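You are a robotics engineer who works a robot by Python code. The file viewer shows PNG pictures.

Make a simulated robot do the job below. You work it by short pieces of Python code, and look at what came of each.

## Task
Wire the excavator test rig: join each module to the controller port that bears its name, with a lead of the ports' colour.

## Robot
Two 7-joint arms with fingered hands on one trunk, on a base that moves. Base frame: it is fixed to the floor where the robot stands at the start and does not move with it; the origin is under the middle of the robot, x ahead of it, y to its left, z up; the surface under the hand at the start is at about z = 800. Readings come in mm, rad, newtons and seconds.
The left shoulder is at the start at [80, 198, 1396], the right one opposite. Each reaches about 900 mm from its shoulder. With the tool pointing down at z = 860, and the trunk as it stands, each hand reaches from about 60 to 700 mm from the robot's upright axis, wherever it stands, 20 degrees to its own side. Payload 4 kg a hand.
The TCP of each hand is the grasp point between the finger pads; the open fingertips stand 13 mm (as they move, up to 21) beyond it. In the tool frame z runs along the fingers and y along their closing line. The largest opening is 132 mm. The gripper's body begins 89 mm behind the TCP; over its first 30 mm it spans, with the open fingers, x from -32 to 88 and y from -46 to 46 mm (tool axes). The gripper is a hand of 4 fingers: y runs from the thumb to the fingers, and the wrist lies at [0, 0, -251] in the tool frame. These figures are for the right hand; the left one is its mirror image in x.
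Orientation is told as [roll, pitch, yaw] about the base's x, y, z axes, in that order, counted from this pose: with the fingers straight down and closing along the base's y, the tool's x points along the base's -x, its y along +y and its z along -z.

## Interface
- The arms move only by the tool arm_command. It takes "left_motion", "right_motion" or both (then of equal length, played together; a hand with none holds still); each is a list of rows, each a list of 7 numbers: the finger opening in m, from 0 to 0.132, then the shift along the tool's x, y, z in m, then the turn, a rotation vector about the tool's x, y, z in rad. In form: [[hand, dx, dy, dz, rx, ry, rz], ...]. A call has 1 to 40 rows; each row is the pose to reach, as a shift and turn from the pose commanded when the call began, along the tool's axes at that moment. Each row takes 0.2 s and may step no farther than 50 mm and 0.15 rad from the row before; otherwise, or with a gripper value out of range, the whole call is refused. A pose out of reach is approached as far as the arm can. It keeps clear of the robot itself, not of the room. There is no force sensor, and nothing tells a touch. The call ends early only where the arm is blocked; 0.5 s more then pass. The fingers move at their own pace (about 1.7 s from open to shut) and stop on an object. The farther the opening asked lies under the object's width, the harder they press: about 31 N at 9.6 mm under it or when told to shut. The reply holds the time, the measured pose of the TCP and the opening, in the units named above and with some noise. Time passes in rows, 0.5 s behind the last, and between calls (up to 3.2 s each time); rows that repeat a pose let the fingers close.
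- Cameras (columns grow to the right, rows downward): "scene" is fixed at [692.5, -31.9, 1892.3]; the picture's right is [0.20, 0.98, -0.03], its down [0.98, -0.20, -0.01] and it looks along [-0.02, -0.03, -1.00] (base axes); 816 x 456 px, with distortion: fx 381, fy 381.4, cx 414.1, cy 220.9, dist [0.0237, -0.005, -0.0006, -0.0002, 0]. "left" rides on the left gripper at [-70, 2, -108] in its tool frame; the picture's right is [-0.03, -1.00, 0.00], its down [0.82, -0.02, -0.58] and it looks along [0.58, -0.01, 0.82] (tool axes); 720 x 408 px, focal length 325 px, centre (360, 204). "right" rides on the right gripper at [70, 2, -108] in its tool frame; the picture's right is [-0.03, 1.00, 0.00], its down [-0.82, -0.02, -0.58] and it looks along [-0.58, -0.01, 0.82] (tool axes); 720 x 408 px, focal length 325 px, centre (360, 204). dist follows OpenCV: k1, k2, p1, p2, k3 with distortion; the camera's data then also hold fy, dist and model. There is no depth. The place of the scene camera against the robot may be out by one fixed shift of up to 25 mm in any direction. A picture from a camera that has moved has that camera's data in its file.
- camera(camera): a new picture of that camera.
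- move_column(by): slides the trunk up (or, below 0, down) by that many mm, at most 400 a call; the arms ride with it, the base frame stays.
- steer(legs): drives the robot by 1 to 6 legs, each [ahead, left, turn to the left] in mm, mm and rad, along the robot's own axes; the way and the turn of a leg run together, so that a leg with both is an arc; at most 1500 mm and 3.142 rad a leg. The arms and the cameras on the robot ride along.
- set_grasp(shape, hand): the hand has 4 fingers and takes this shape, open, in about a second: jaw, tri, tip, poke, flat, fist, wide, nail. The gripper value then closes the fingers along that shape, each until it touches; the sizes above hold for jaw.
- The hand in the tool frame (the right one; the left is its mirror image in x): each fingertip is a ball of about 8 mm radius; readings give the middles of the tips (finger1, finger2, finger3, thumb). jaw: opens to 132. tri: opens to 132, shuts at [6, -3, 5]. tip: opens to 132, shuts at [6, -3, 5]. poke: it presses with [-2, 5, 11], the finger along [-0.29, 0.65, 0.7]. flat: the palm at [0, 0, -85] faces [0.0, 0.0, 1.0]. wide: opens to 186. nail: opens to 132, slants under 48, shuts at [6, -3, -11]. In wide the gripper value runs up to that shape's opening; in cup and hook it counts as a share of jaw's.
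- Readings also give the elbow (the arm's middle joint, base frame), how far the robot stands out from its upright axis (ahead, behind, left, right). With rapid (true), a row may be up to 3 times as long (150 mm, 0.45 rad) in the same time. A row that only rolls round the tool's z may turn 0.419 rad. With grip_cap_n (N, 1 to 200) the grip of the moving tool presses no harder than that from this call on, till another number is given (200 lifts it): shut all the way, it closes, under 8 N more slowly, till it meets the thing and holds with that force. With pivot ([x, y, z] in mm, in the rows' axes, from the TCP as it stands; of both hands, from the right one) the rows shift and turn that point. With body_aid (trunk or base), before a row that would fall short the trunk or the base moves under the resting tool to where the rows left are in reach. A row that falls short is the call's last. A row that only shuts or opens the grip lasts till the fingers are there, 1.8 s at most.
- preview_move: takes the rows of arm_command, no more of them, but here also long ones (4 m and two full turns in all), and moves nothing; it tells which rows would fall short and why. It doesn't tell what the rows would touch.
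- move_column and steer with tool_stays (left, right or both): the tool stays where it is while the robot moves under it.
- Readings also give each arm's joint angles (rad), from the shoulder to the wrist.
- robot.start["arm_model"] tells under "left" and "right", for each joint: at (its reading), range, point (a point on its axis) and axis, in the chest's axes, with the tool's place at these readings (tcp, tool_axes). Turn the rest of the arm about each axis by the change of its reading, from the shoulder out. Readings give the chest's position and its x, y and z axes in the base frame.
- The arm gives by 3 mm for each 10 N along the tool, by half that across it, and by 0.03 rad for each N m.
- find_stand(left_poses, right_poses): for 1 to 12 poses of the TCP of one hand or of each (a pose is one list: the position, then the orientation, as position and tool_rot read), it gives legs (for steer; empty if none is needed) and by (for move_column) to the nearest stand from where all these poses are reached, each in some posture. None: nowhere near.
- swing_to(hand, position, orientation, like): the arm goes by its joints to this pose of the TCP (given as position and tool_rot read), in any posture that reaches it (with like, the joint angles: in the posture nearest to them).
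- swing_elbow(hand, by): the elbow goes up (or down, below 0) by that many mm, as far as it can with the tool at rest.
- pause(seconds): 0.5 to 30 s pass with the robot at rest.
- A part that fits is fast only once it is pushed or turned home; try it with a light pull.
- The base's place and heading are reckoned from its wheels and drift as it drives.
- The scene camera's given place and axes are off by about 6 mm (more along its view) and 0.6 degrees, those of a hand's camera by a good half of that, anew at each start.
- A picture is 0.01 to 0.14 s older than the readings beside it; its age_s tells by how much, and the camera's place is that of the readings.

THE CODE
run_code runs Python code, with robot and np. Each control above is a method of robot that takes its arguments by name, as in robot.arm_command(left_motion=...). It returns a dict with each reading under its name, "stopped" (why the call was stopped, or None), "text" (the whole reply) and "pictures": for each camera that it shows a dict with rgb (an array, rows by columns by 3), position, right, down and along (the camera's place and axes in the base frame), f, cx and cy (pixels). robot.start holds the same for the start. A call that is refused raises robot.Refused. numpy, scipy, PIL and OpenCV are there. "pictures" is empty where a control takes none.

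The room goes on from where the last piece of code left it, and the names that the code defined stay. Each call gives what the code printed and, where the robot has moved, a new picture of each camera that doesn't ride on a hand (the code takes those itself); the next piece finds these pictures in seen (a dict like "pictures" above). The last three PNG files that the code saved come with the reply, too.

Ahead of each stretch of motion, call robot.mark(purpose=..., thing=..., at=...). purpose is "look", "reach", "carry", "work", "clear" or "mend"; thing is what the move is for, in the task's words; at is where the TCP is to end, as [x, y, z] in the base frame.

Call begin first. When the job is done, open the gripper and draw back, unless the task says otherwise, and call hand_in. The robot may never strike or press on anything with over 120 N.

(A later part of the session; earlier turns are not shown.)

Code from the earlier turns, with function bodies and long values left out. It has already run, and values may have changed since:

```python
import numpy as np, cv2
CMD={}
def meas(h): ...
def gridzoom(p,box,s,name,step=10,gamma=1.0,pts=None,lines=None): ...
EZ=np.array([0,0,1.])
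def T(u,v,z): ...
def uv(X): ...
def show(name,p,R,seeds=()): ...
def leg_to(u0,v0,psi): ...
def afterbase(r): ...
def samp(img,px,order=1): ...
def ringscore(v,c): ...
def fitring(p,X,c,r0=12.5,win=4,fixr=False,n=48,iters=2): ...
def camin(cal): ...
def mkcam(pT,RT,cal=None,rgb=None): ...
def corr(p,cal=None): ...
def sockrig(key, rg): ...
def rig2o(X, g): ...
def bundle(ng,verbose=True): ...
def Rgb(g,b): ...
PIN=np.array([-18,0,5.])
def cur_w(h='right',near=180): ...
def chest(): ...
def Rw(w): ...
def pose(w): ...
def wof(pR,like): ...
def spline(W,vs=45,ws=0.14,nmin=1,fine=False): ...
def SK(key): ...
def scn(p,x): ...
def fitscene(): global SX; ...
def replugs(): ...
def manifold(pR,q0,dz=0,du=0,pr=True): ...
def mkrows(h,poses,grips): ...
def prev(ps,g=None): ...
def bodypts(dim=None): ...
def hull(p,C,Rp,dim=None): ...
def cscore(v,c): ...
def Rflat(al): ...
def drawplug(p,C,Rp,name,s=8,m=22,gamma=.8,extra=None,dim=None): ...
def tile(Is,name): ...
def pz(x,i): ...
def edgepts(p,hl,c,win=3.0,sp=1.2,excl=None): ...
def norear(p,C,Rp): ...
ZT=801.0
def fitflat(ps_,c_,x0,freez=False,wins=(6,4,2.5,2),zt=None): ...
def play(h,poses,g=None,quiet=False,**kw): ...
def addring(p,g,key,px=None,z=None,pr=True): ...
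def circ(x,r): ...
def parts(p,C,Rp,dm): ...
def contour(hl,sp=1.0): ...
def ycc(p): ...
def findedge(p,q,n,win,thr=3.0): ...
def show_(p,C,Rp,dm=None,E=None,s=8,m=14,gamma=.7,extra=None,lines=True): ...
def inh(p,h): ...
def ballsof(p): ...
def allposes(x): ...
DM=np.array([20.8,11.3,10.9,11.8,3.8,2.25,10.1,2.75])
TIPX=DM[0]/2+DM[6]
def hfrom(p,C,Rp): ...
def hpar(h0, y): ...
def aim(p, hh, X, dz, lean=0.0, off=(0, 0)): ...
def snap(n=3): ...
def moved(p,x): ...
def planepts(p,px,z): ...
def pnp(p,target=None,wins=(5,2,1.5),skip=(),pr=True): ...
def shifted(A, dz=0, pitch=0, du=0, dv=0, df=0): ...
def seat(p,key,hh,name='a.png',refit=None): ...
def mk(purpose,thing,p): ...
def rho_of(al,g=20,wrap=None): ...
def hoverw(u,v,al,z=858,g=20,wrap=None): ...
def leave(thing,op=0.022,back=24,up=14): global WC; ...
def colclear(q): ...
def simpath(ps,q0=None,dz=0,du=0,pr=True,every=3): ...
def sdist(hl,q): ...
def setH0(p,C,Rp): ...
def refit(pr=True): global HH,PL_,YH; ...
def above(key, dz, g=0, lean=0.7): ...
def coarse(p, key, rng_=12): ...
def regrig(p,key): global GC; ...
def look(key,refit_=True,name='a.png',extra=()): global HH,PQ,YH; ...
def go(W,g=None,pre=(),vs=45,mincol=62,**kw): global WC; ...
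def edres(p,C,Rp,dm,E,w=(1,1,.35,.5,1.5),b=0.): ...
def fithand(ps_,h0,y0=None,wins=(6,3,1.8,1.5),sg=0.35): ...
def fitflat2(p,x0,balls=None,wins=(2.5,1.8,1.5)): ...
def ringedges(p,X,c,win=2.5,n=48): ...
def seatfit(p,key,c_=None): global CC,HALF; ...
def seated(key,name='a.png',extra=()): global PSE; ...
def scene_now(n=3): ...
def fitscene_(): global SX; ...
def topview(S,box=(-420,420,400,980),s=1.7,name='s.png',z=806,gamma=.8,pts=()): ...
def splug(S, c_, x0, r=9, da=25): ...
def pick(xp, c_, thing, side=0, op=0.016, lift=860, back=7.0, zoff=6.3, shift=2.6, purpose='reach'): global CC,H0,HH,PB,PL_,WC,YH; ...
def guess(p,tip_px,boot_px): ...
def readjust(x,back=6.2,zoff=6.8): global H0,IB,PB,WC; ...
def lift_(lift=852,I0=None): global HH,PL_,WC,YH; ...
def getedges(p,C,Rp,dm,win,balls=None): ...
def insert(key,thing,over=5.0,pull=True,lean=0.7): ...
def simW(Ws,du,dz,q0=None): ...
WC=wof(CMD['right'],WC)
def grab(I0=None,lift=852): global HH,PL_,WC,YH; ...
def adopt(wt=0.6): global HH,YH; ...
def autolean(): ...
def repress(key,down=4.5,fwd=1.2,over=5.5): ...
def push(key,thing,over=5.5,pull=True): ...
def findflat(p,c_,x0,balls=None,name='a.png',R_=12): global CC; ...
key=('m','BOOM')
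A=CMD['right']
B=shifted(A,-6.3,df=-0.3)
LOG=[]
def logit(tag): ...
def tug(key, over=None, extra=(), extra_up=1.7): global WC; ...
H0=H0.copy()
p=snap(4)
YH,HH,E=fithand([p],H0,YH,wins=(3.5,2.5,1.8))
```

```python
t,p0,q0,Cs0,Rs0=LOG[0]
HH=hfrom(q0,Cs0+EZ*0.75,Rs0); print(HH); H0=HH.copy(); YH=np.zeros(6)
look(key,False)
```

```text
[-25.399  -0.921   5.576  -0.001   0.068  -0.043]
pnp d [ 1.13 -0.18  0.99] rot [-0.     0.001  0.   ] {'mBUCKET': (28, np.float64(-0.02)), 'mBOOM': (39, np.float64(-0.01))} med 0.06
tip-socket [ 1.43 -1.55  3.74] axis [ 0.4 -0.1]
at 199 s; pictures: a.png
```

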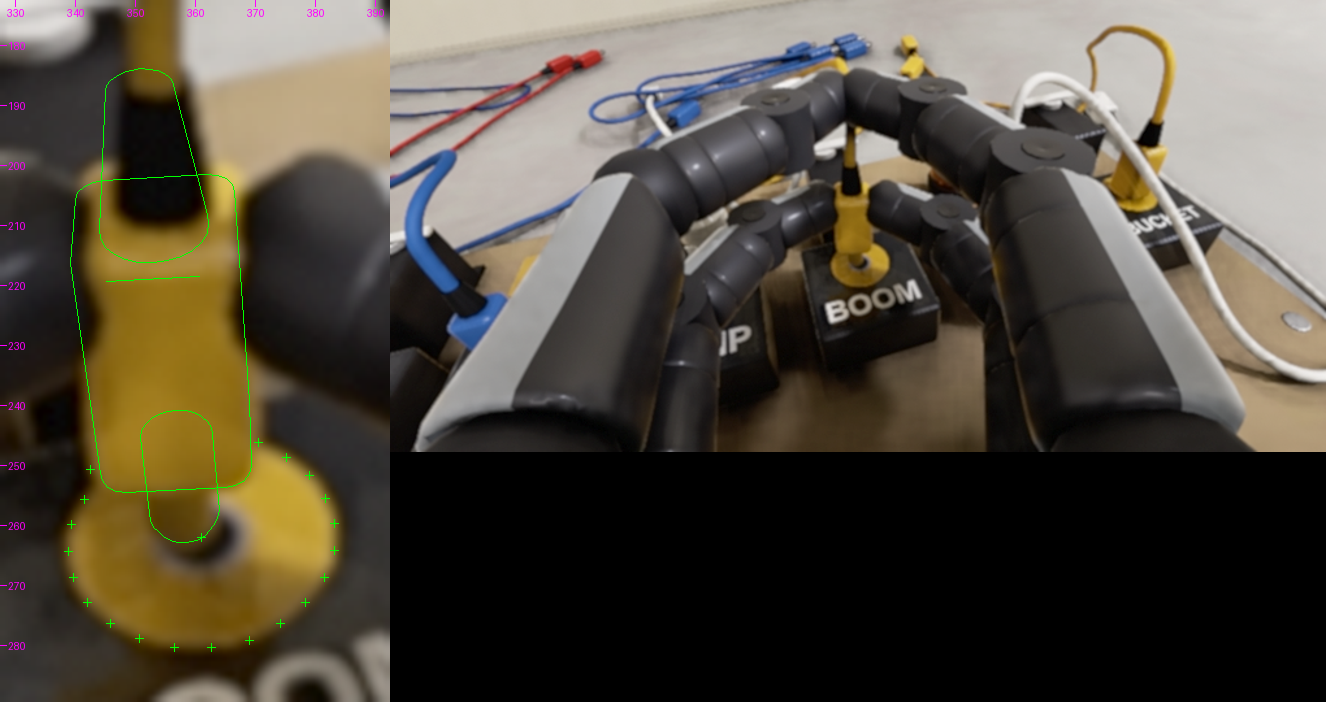

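```python
mk('work','yellow plug in BOOM module',shifted(CMD['right'],-18)[0])
play('right',[shifted(CMD['right'],-1.2,0,-1.3,1.3)])
push(key,'yellow plug in BOOM module',5.5)
```

```text
t 199.8 pinch [-50.  556.5 861.7] err [-0.1 -1.3 -0.7] [-0.001 -0.002  0.003] q [-0.084, -0.56, 0.422, 1.635, 0.717, 2.461, -0.803] zc 1269.8 p1 [ 10.4   4.1 -10.2   3.7] p2 [ 3.4 -6.4]
pnp d [ 0.8  -0.51  1.84] rot [-0.     0.001  0.   ] {'mBUCKET': (26, np.float64(-0.0)), 'mBOOM': (39, np.float64(-0.0))} med 0.05
tip-socket [-0.19 -0.34  3.28] axis [ 0.4 -0.2]
t 201.5 pinch [-48.7 556.5 849.8] err [ 1.  -1.9  5.3] [0.002 0.011 0.002] q [-0.082, -0.541, 0.4, 1.607, 0.756, 2.436, -0.75] zc 1270.4 p1 [ 10.4   4.1 -10.2   3.7] p2 [ 3.4 -6.4]
hand: tip if no slip [ 0.73 -0.34 -9.48]  boot 0.02 front 1.30 rings 2
t 202.5 pinch [-47.9 557.4 850.8] err [ 1.9 -0.8 -1.3] [-0.001  0.004 -0.005] q [-0.084, -0.552, 0.41, 1.621, 0.752, 2.449, -0.775] zc 1269.8 p1 [ 10.2   4.7 -11.2   5.4] p2 [ 3.4 -7.8]
hand: tip if no slip [ 0.23 -0.59 -8.06]  boot 1.29 front 2.20 rings 2
push gave 6.0, pull gives 0.0
at 202 s; pictures: scene, a.png
```

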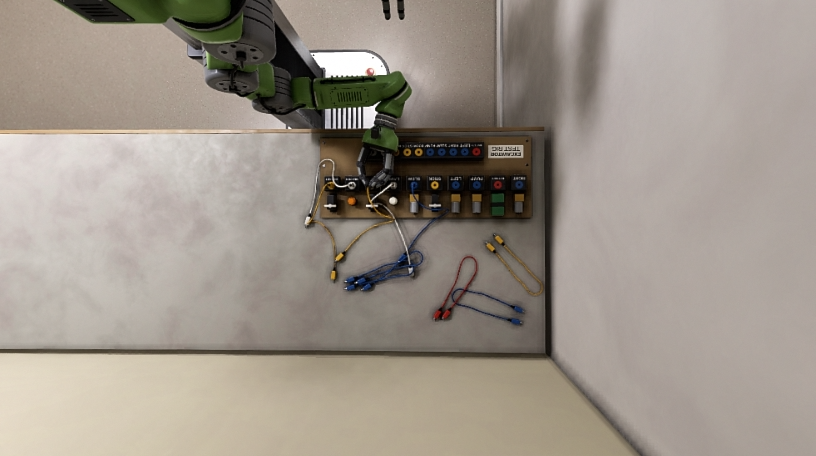

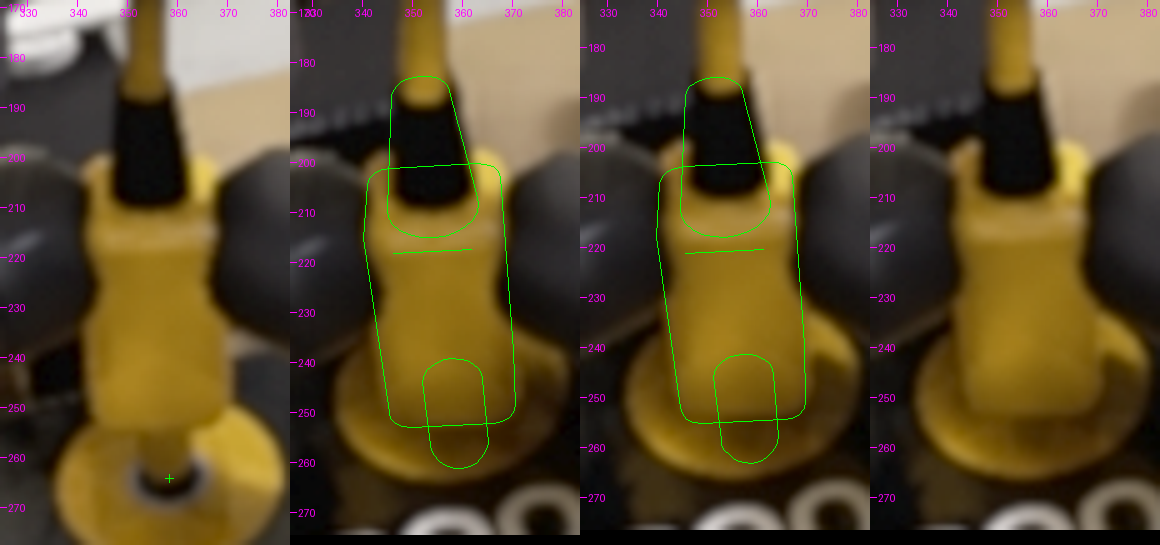

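```python
S=scene_now(10); topview(S,(-180,130,700,880),4.2,'s.png')
p=snap(4); gridzoom(p,(120,70,420,190),4.5,'h.png',step=0,gamma=.8)
```

```text
at 202 s; pictures: s.png, h.png
```

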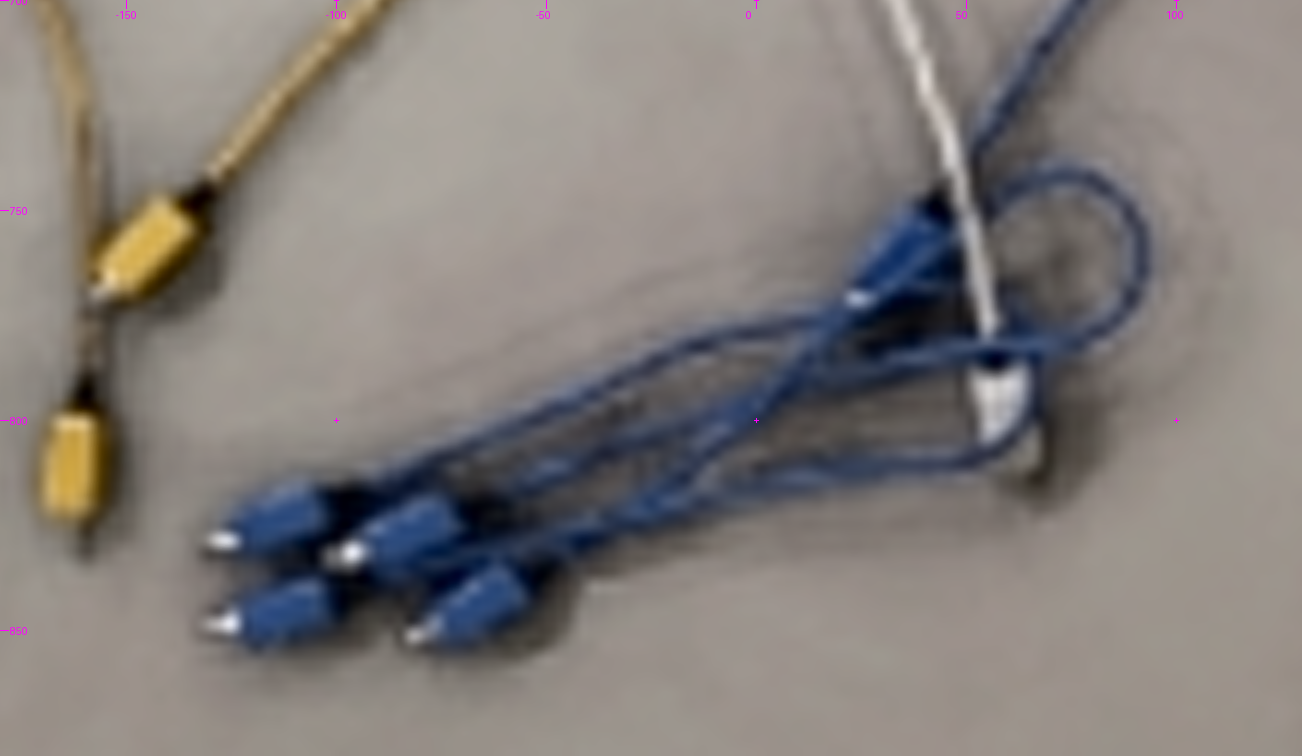

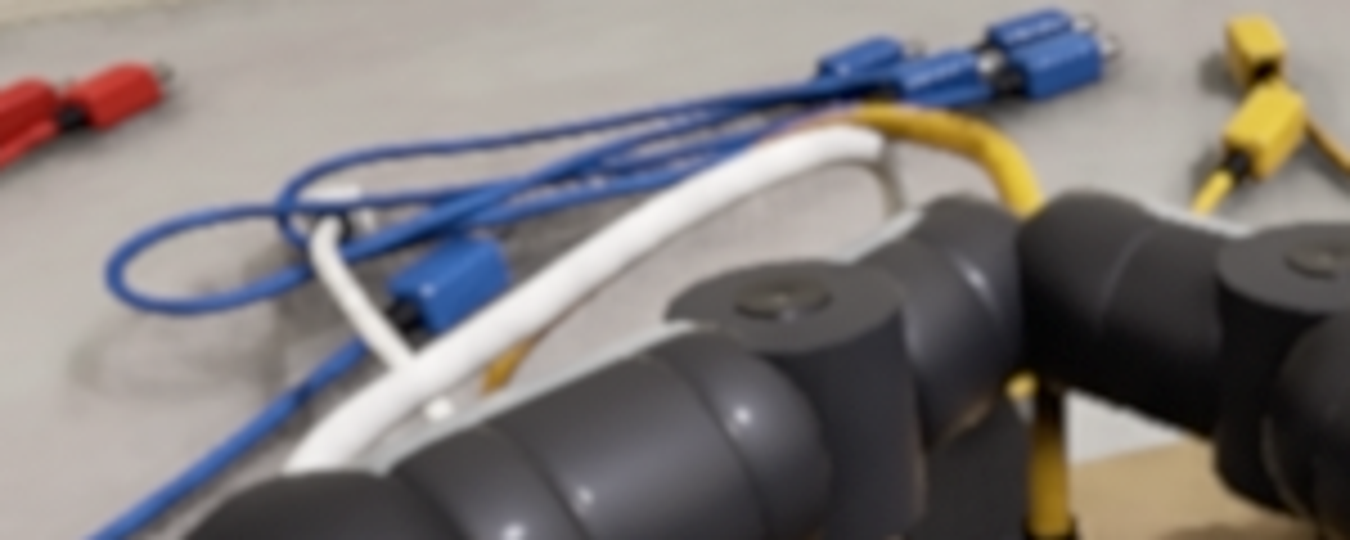

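```python
def tug(key,over=None,extra=(),extra_up=2.7):
    # light pull, limited by its travel: take off the push and go a little farther
    global WC
    dz=lambda q,A: uv((q['tool'][0]+q['tool'][1]@PIN)-(A[0]+A[1]@PIN))[2]
    A=CMD['right']; b=dz(PQ,PQ['cmd']); d=float(np.clip(dz(seatfit(PSE,key)[0],A)-b,2,9))
    play('right',[shifted(A,x) for x in (d*.55,d+.3,d+extra_up)],grip_cap_n=12)
    e,z,I=seated(key,extra=extra)
    print('push gave %.1f, pull gives %.1f'%(d,dz(seatfit(PSE,key)[0],CMD['right'])-b)); WC=wof(CMD['right'],WC); return z
def letgo(thing,op=0.022,back=26,up=22,down=4.2):
    # seat it once more, open, draw back
    A=CMD['right']; B=shifted(A,-down); play('right',[B],quiet=True)
    ps=leave(thing,back=back,up=up); ps=[shifted(B,1.5)]+ps[1:]
    play('right',ps,op,grip_cap_n=12)
print(DM,TIPX,PIN, robot.start['arm_model']['right']['range'])
for c in ([-113,824,-70],[-84,825,-62],[-112,845,-78],[-66,843,-58]): print(splug(S,'b',np.array(c,float),r=4,da=15))
W0=wof(shifted(CMD['right'],22,1.5,df=-26),[0,0,0,0,90,0]); print(W0)
for g in (0,20,40):
  for wrap in (False,True):
    Wh=hoverw(-112,845,-78,z=852,g=g,wrap=wrap); r=Wh[5]
    path=[W0,[-45,550,945,-15,68,r*.1],[-80,720,945,g/2,28,r*.6],Wh]
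    ps=spline(path); q,bad,cc,le=simpath(ps,pr=False); print(g,wrap,r,len(ps),bad,round(cc),q.round(2))
```

```text
[20.8  11.3  10.9  11.8   3.8   2.25 10.1   2.75] 20.5 [-18.   0.   5.] [[-1.8675, 1.8675], [-1.15192, 2.16421], [-0.45379, 1.65806], [0.03491, 2.56563], [-2.86234, 2.86234], [-2.86234, 2.86234], [-3.00197, 3.00197]]
[-113.   823.   -77.5]
[-82. 827. -72.]
[-112.   845.   -75.5]
[-66.  845.  -60.5]
[-43.068 533.038 874.175 -14.679  83.253  -2.693]
0 False -258.0 34 0 48 [ 1.34  0.64 -0.01  1.34  2.08  2.6   2.1 ]
0 True 102.0 19 7 33 [ 1.12 -0.13  1.56  0.05  2.46  1.5  -2.98]
20 False -278.0 34 0 48 [1.34 0.64 0.   1.33 2.08 2.6  2.1 ]
20 True 82.0 19 7 34 [ 1.12 -0.13  1.56  0.05  2.46  1.5  -2.98]
40 False -298.0 35 0 48 [1.34 0.62 0.03 1.31 2.08 2.59 2.11]
40 True 62.0 19 7 33 [ 1.12 -0.13  1.56  0.05  2.46  1.5  -2.98]
at 202 s; pictures: none, as the robot has not moved
```

```python
Wh=hoverw(-112,845,-76,z=852,g=10,wrap=False); r=Wh[5]
path=[[-25,560,955,-15,70,r*.06],[-35,740,950,0,32,r*.55],Wh]
ps=spline([W0]+path); print(simpath(ps,every=4)[1:])
letgo('yellow plug in BOOM module')
PL1=snap(4)
mk('reach','blue lead',pose(Wh)[0]); go(path,0.018,mincol=52)
PH=snap(); gridzoom(PH,(150,0,570,330),3,'h.png',step=20,gamma=.75)
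q,Cs,Rs,z,gap=seatfit(PL1,key); print(z,gap); show_(q,Cs,Rs,None,None,s=5,m=14).save('a.png')
```

```text
0 [-0.14 -0.61  0.54  1.75  0.64  2.61 -1.02] dq 0.24 col 73 elb [-280.  340.  962.] wr [ 24. 298. 959.] 
4 [ 0.18 -0.56  0.6   2.07  1.06  2.39 -0.81] dq 0.11 col 56 elb [-255.  322.  961.] wr [  21.  371. 1087.] 
8 [ 0.49 -0.44  0.5   2.21  1.46  2.24 -0.42] dq 0.09 col 70 elb [-232.  317.  953.] wr [  -4.  439. 1119.] 
12 [ 0.76 -0.3   0.42  2.23  1.74  2.24 -0.07] dq 0.09 col 97 elb [-203.  335.  947.] wr [ -27.  501. 1137.] 
16 [ 0.95 -0.14  0.39  2.15  1.87  2.36  0.26] dq 0.08 col 123 elb [-177.  373.  950.] wr [ -42.  562. 1151.] 
20 [1.07 0.03 0.38 2.   1.86 2.59 0.56] dq 0.08 col 143 elb [-158.  423.  963.] wr [ -48.  625. 1166.] 
24 [1.18 0.21 0.31 1.82 1.83 2.76 0.91] dq 0.09 col 153 elb [-151.  468.  978.] wr [ -57.  693. 1164.] 
28 [1.26 0.42 0.13 1.65 1.87 2.8  1.36] dq 0.13 col 165 elb [-151.  509.  993.] wr [ -69.  763. 1145.] 
32 [ 1.33  0.66 -0.07  1.43  2.04  2.64  1.98] dq 0.16 col 175 elb [-155.  548. 1016.] wr [ -86.  831. 1113.] 
33 [ 1.34  0.68 -0.09  1.39  2.06  2.62  2.05] dq 0.08 col 176 elb [-156.  553. 1020.] wr [ -88.  839. 1108.] 
(np.int64(0), np.float64(55.636430617062004), np.float64(947.0365834411859))
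t 204.4 pinch [-41.8 533.5 870.5] err [1.3 0.5 0.6] [-0.006 -0.002 -0.003] q [-0.176, -0.576, 0.496, 1.635, 0.583, 2.676, -1.011] zc 1269.6 p1 [ 18.6   4.8 -19.    4.8] p2 [ 19.7 -19.1]
t 211.8 pinch [-105.8  841.6  851.7] err [-0.6 -1.7 -0.3] [-0.001 -0.001 -0.   ] q [1.339, 0.654, -0.058, 1.389, 2.053, 2.628, 2.042] zc 1269.8 p1 [ 16.5   5.3 -17.1   5.1] p2 [ 17.2 -16.3]
0.6466685489059812 -2.0500000000000034
at 212 s; pictures: scene, h.png, a.png
```

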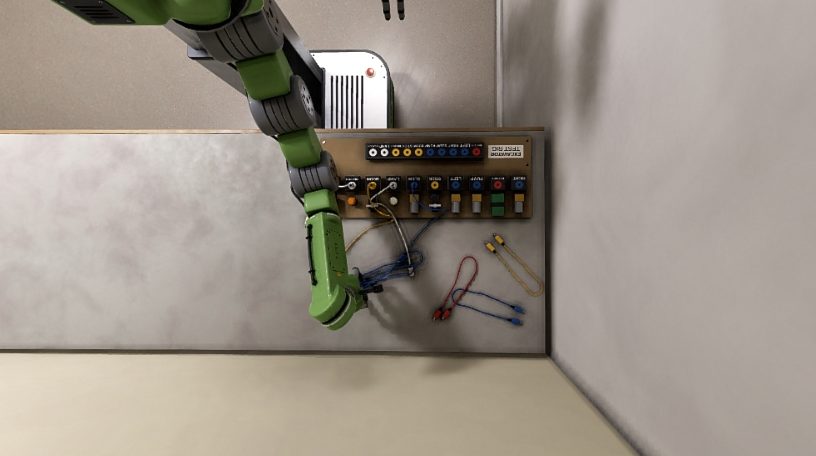

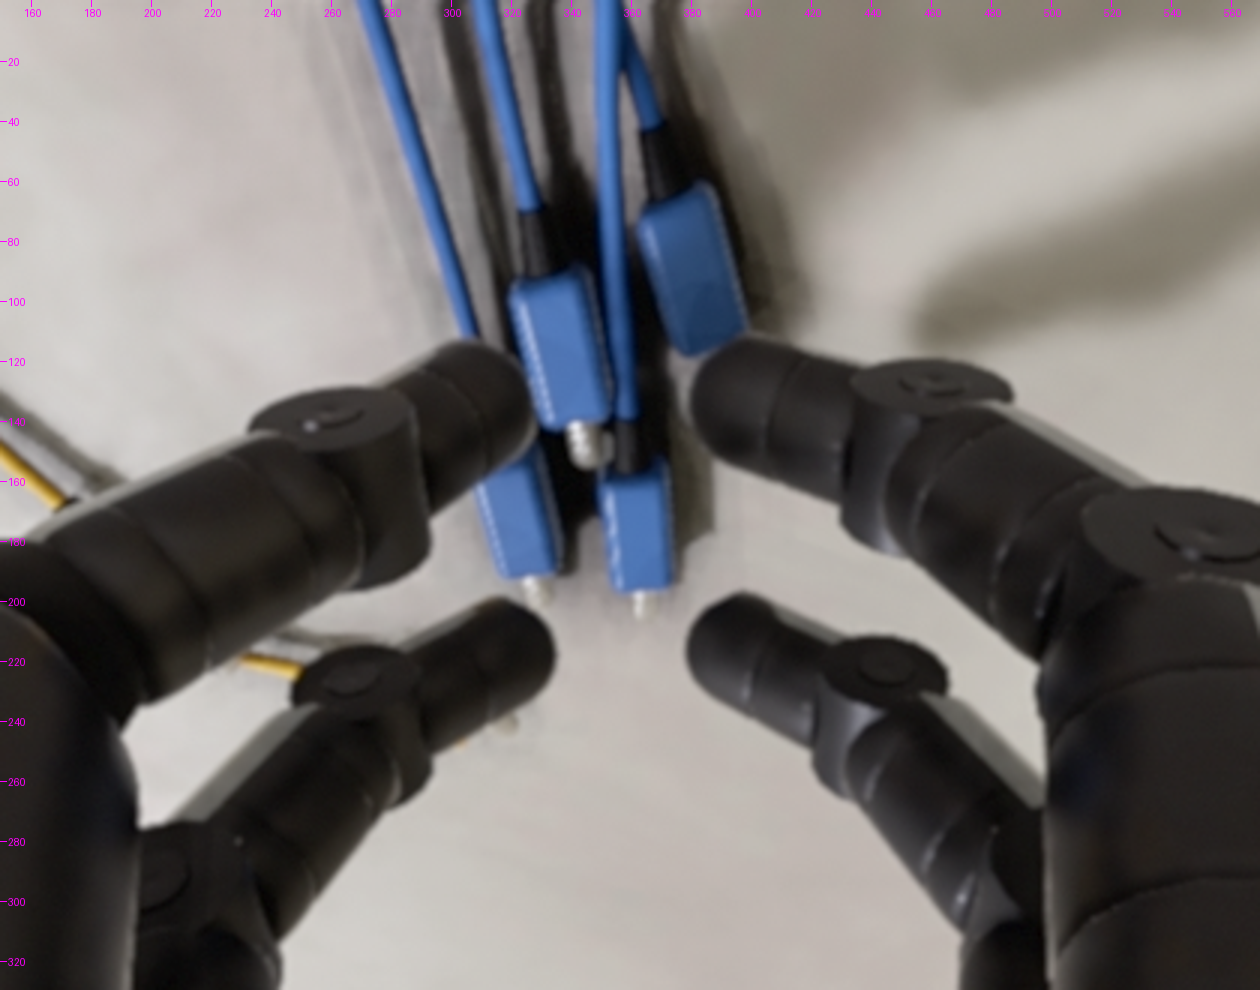

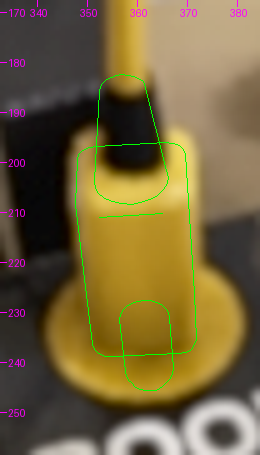

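```python
xc=findflat(PH,'b',guess(PH,(363,203),(358,150)),R_=3)
for n,(a,b) in dict(A=((329,197),(312,140)),B=((346,152),(328,82)),D=((395,122),(370,52))).items(): print(n,guess(PH,a,b).round(1))
print(PH['raw']['tips'])
```

```text
plug [-111.8  845.3  -74. ] edges [101, 15, 9, 3, 6] res 0.70 OK
A [-114.1  823.4  -66.5]
B [-84.1 827.  -65.6]
D [-65.2 845.2 -55.3]
[[ 17.7  17.2   4.7]
 [-18.1  16.5   5.3]
 [-17.8 -17.1   5.1]
 [ 19.2 -16.3   5.2]]
at 212 s; pictures: a.png
```

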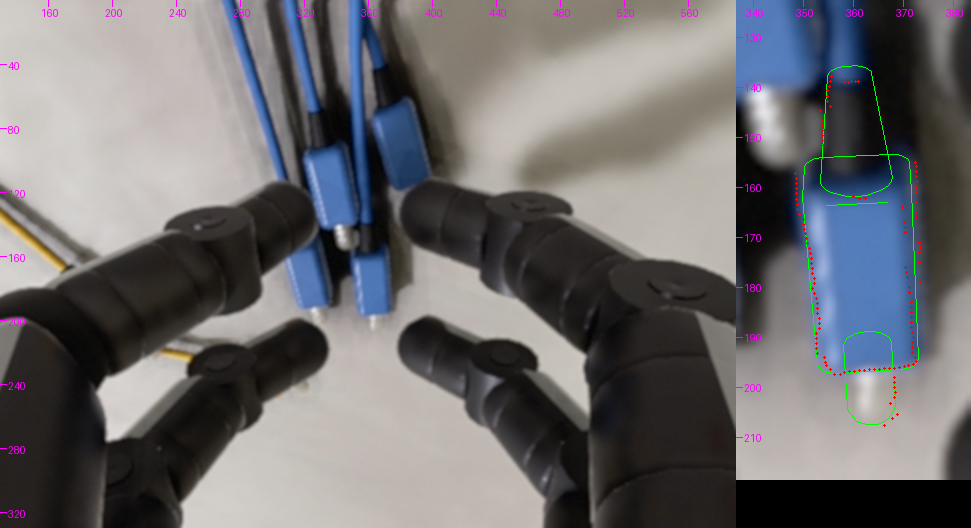

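```python
a=Rflat(xc[2])[:,0]; cpt=uv(T(xc[0],xc[1],0)+2.0*a)
pT,RT=meas('right'); errv=uv(pT-CMD['right'][0]); R=Rw(WC)
off=uv(R@(np.array([19.0,-16.5,5])-PIN))   # the touching ball from the pinch
P0=np.r_[cpt[:2]-off[:2]-errv[:2]]; dv_=np.array([-32,42.])
ori=WC[3:].copy(); zt=ZT+8+10.9
W1=np.r_[P0,zt+9,ori]; W2=np.r_[P0,zt+2,ori]; W3=np.r_[P0,zt-1.6,ori]; W4=np.r_[P0+dv_,zt-1.6,ori]
Wh=hoverw(xc[0]+dv_[0],xc[1]+dv_[1],-62,z=848,g=10,wrap=False)
ps=spline([WC,W1],vs=20)+[pose(W2),pose(W3)]+spline([W3,W4],vs=12)+spline([W4,np.r_[W4[:2],zt+12,ori],Wh],vs=16)
print(len(ps),prev(ps),simpath(ps,pr=False)[1:])
mk('mend','blue lead',ps[-1][0]); play('right',ps,0.018); WC=Wh
PH=snap(); gridzoom(PH,(150,0,570,330),3,'h.png',step=20,gamma=.75)
S=scene_now(4); topview(S,(-300,450,380,1030),1.6,'s.png')
```

```text
17 True (np.int64(0), np.float64(175.7967007569895), np.float64(1022.0269150418826))
t 215.6 pinch [-138.7  882.8  846.3] err [-1.  -1.2 -1.8] [-0.002 -0.004  0.002] q [1.414, 0.754, -0.079, 1.225, 2.204, 2.433, 1.878] zc 1269.8 p1 [ 16.5   5.3 -17.1   5.1] p2 [ 17.2 -16.3]
at 216 s; pictures: scene, h.png, s.png
```

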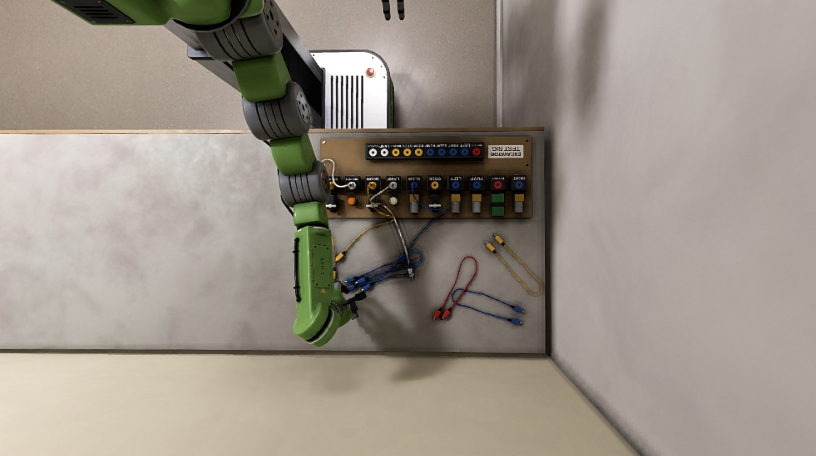

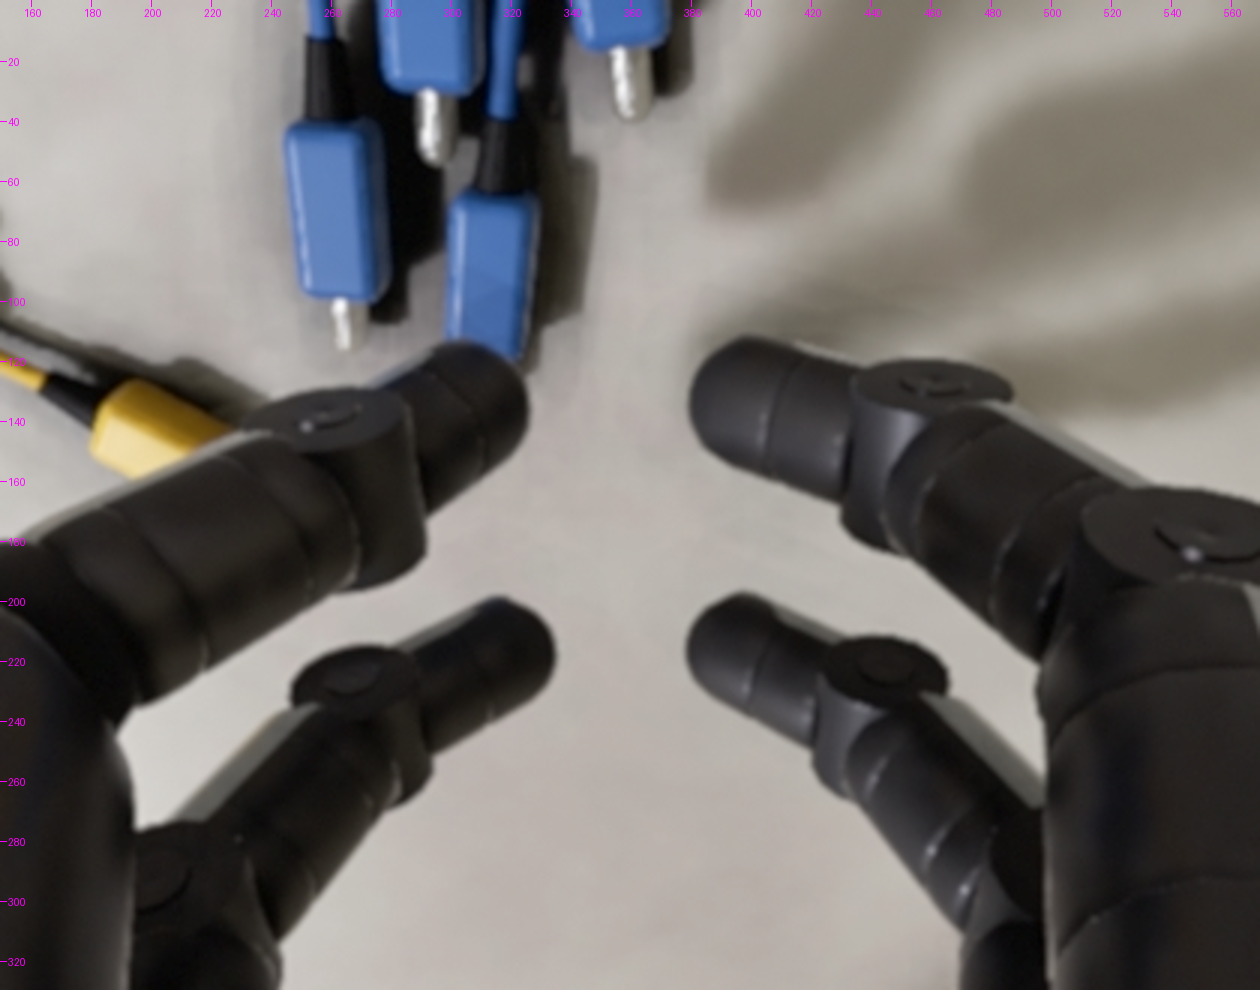

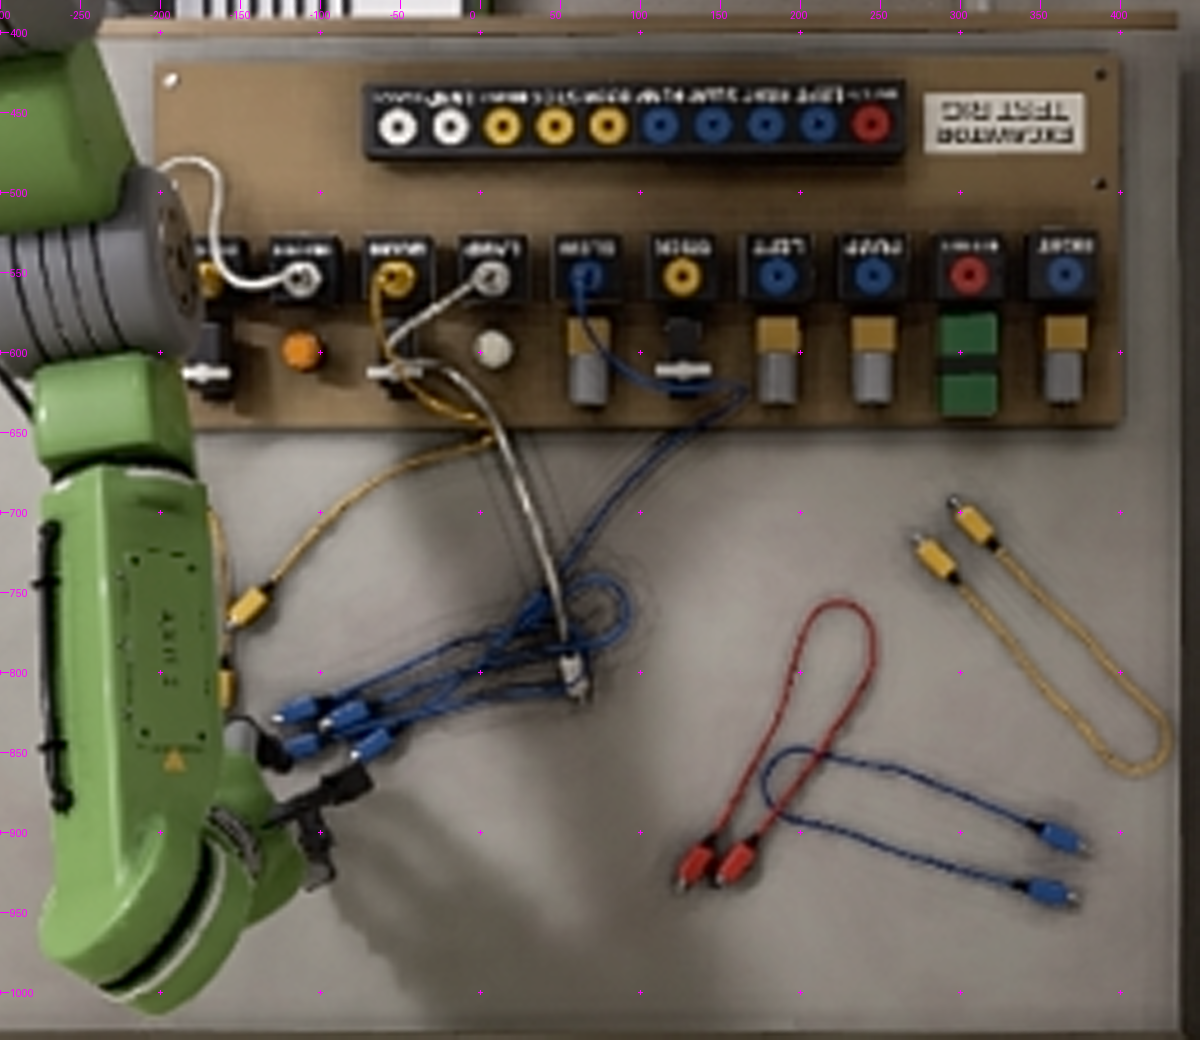

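```python
xc2=findflat(PH,'b',xc,R_=4,balls=ballsof(PH))
print(W3, off, errv)
```

```text
plug [-110.9  846.5  -74.7] edges [100, 22, 0, 12, 0] res 0.77 OK
[-145.089  872.583  818.3     10.       0.    -266.   ] [ 31.909 -24.961   0.   ] [-0.589 -1.74  -0.3  ]
at 216 s; pictures: a.png
```

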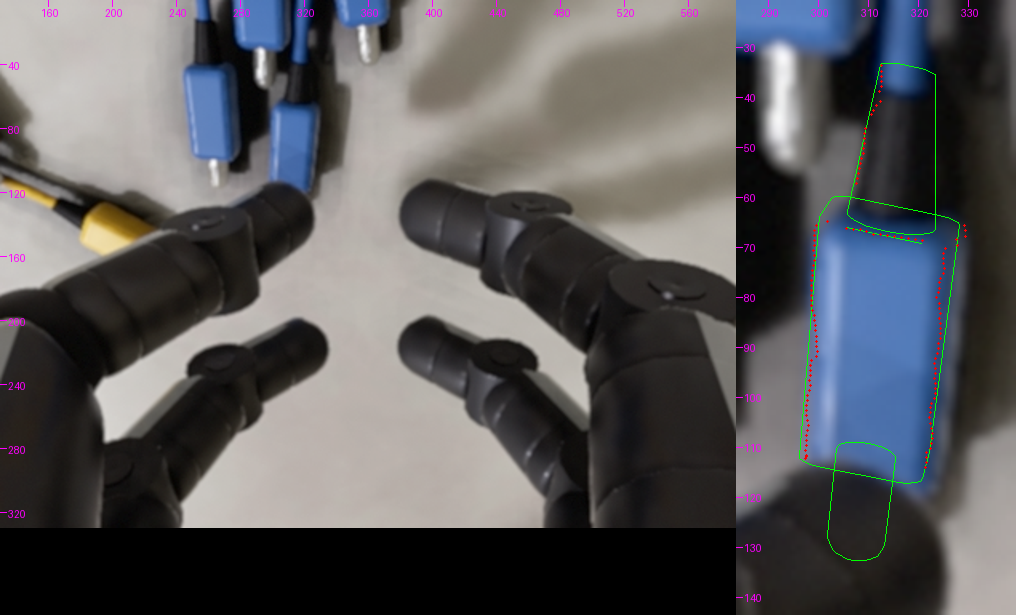

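```python
xm=(xc+xc2)/2; xm[2]=-74.5; a=Rflat(xm[2])[:,0]
pT,RT=meas('right'); CMD['right']=(np.r_[pT[:2],CMD['right'][0][2]],RT); WC=wof(CMD['right'],WC)
rho=rho_of(xm[2],WC[3],False); Wt=np.r_[0,0,0,WC[3],0,rho]; yv=uv(Rw(Wt)[:,1]); print(yv)
pin=uv(T(xm[0],xm[1],0)+(17.5+36.5)*a)[:2]+0.7*yv[:2]
W1=np.r_[pin,826,WC[3],0,rho]; W2=np.r_[pin,ZT+13,WC[3],0,rho]; W3=np.r_[pin,ZT+7.2,WC[3],0,rho]
ps=spline([WC,W1],vs=14)+[pose(W2),pose(W3)]; print(prev(ps))
mk('mend','blue lead',ps[-1][0]); play('right',ps,0.009); WC=W3
PB=snap(); gridzoom(PB,(270,40,450,260),4.5,'h.png',step=20,gamma=.65)
```

```text
[0.267 0.964 0.   ]
True
t 217.1 pinch [-162.2  860.2  808.3] err [ 1.1 -0.8  0.2] [-0.001  0.004 -0.   ] q [1.454, 0.67, -0.099, 1.281, 2.272, 2.347, 2.117] zc 1269.9 p1 [ 10.8   5.1 -11.4   5.1] p2 [ 11.5 -12.1]
at 217 s; pictures: scene, h.png
```

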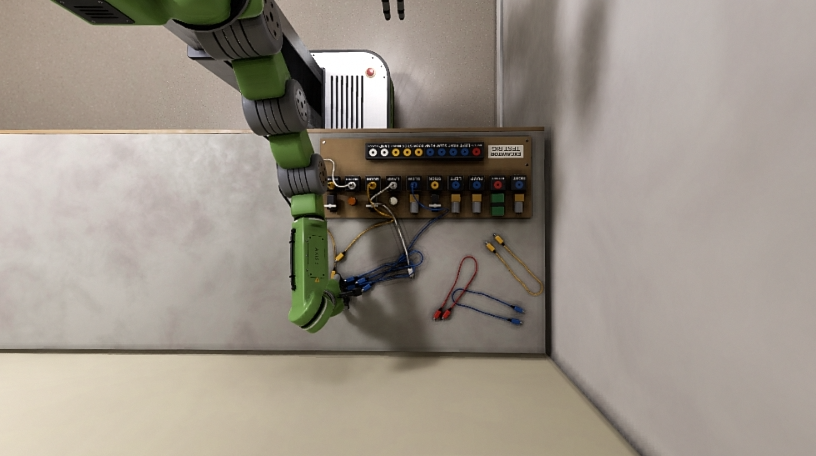

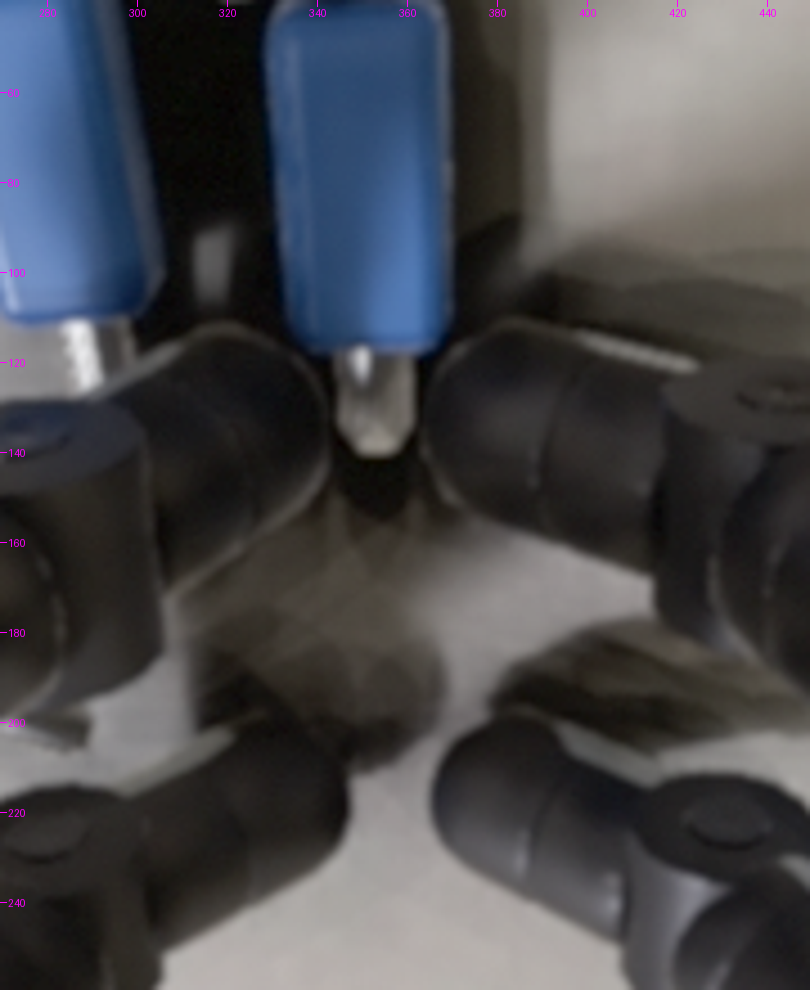

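```python
W4=W3.copy(); W4[:2]-=1.3*uv(a)[:2]; W4[2]-=1.6; A=pose(W4)
play('right',[A],0.009,quiet=True)
play('right',[A,A],0.0,grip_cap_n=4); WC=W4
PB=snap(); I1=gridzoom(PB,(270,40,450,200),3.5,None,step=0,gamma=.65)
W5=W4.copy(); W5[:3]+=[-36,50,2.0]; W5[5]+=12
go([W5],vs=11)
PB=snap(); tile([I1,gridzoom(PB,(200,0,520,200),2.8,None,step=0,gamma=.65)],'a.png')
S=scene_now(4); topview(S,(-300,150,680,1000),2.6,'s.png')
```

```text
t 218.9 pinch [-162.   861.3  808.9] err [-0.1  0.6  2.4] [-0.004  0.005 -0.001] q [1.454, 0.67, -0.101, 1.279, 2.278, 2.344, 2.121] zc 1270.0 p1 [ 6.2  5.3 -6.3  4.9] p2 [ 9.3 -8.2]
t 220.8 pinch [-198.   911.5  808.4] err [ 0.   0.8 -0.1] [-0.002  0.003  0.001] q [1.527, 0.866, -0.154, 1.005, 2.416, 2.124, 1.979] zc 1270.0 p1 [ 6.2  5.3 -6.3  4.9] p2 [ 4.  -4.3]
at 221 s; pictures: scene, a.png, s.png
```

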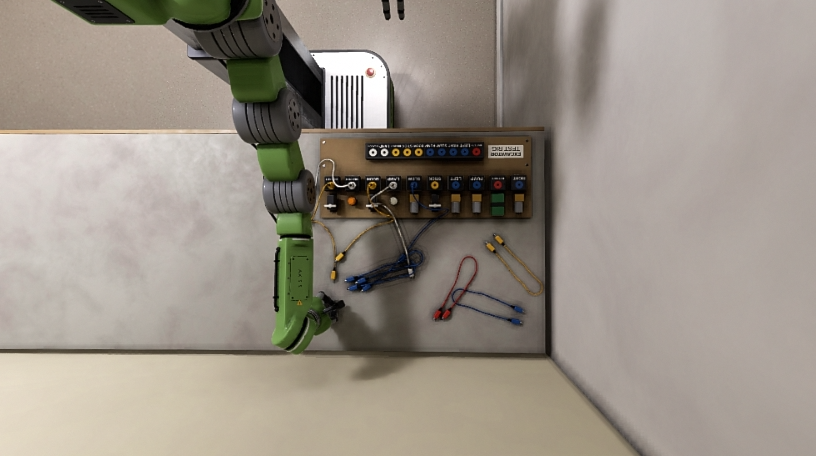

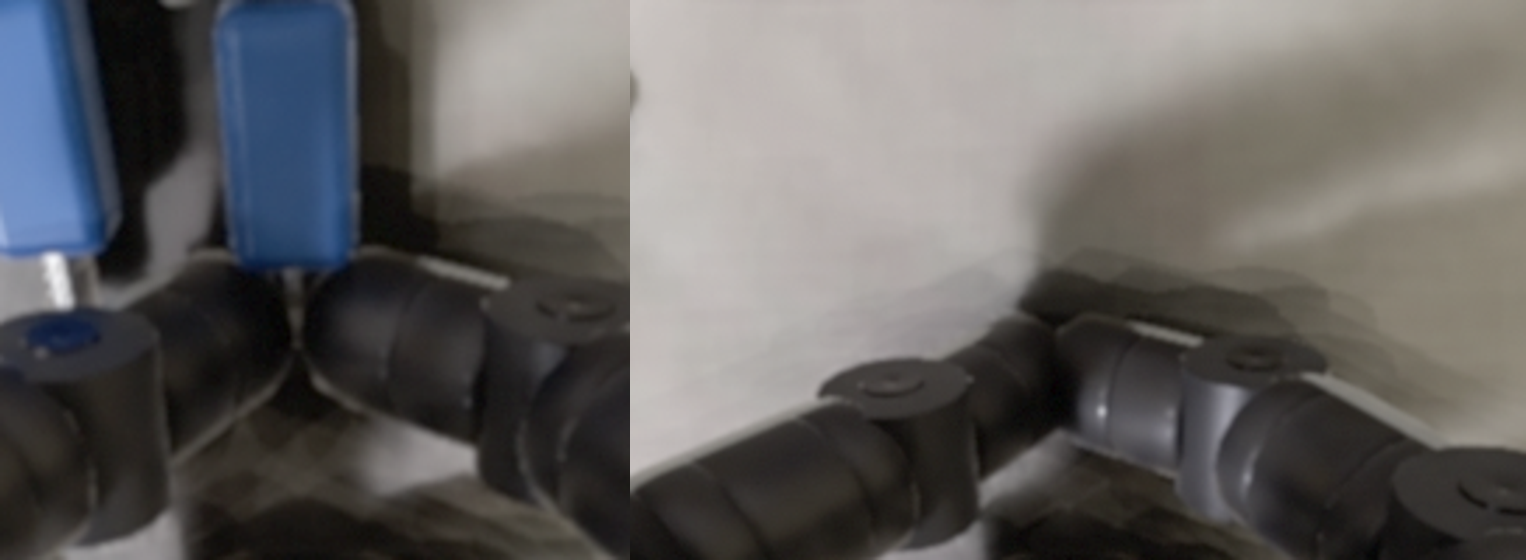

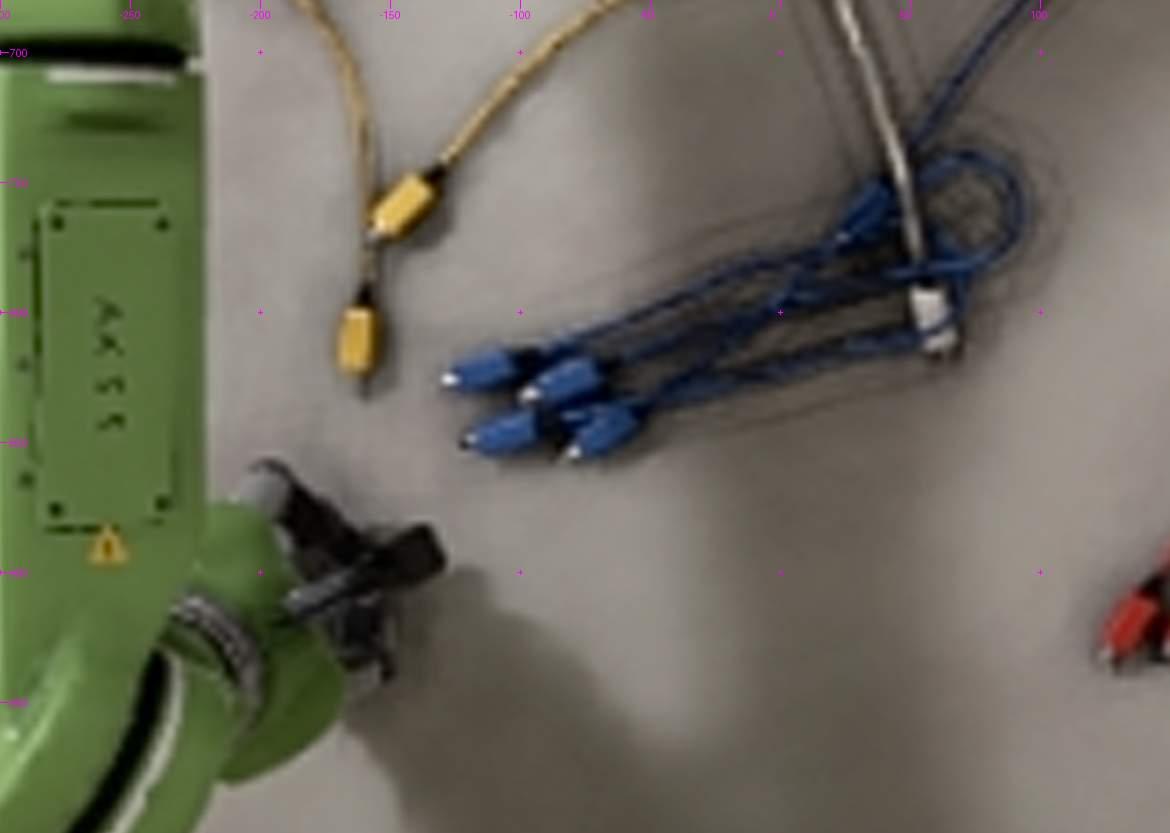

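```python
x0=splug(S,'b',np.array([-104,847,-76.]),r=4,da=15); print(x0)
a=Rflat(x0[2])[:,0]; rho=rho_of(x0[2],10,False)
pin=uv(T(x0[0],x0[1],0)+(2+36.5)*a)[:2]
Wh=np.r_[pin,834,10,0,rho]; mk('mend','blue lead',pose(Wh)[0])
go([[WC[0]+12,WC[1]-14,828,10,0,WC[5]-4],Wh],0.015,vs=22,grip_cap_n=12)
PH=snap(); xc=findflat(PH,'b',x0,R_=4,balls=ballsof(PH)); gridzoom(PH,(230,0,470,200),4.5,'h.png',step=20,gamma=.7)
```

```text
[-105.   846.   -83.5]
t 222.3 pinch [-142.7  851.6  833. ] err [ 0.6  1.3 -1. ] [0.001 0.    0.002] q [1.412, 0.644, -0.044, 1.326, 2.161, 2.496, 2.211] zc 1270.0 p1 [ 14.5   5.  -16.3   6.1] p2 [ 15.4 -16. ]
plug [-104.5  848.2  -76. ] edges [129, 6, 19, 2, 6] res 1.01 POOR
at 222 s; pictures: scene, a.png, h.png
```

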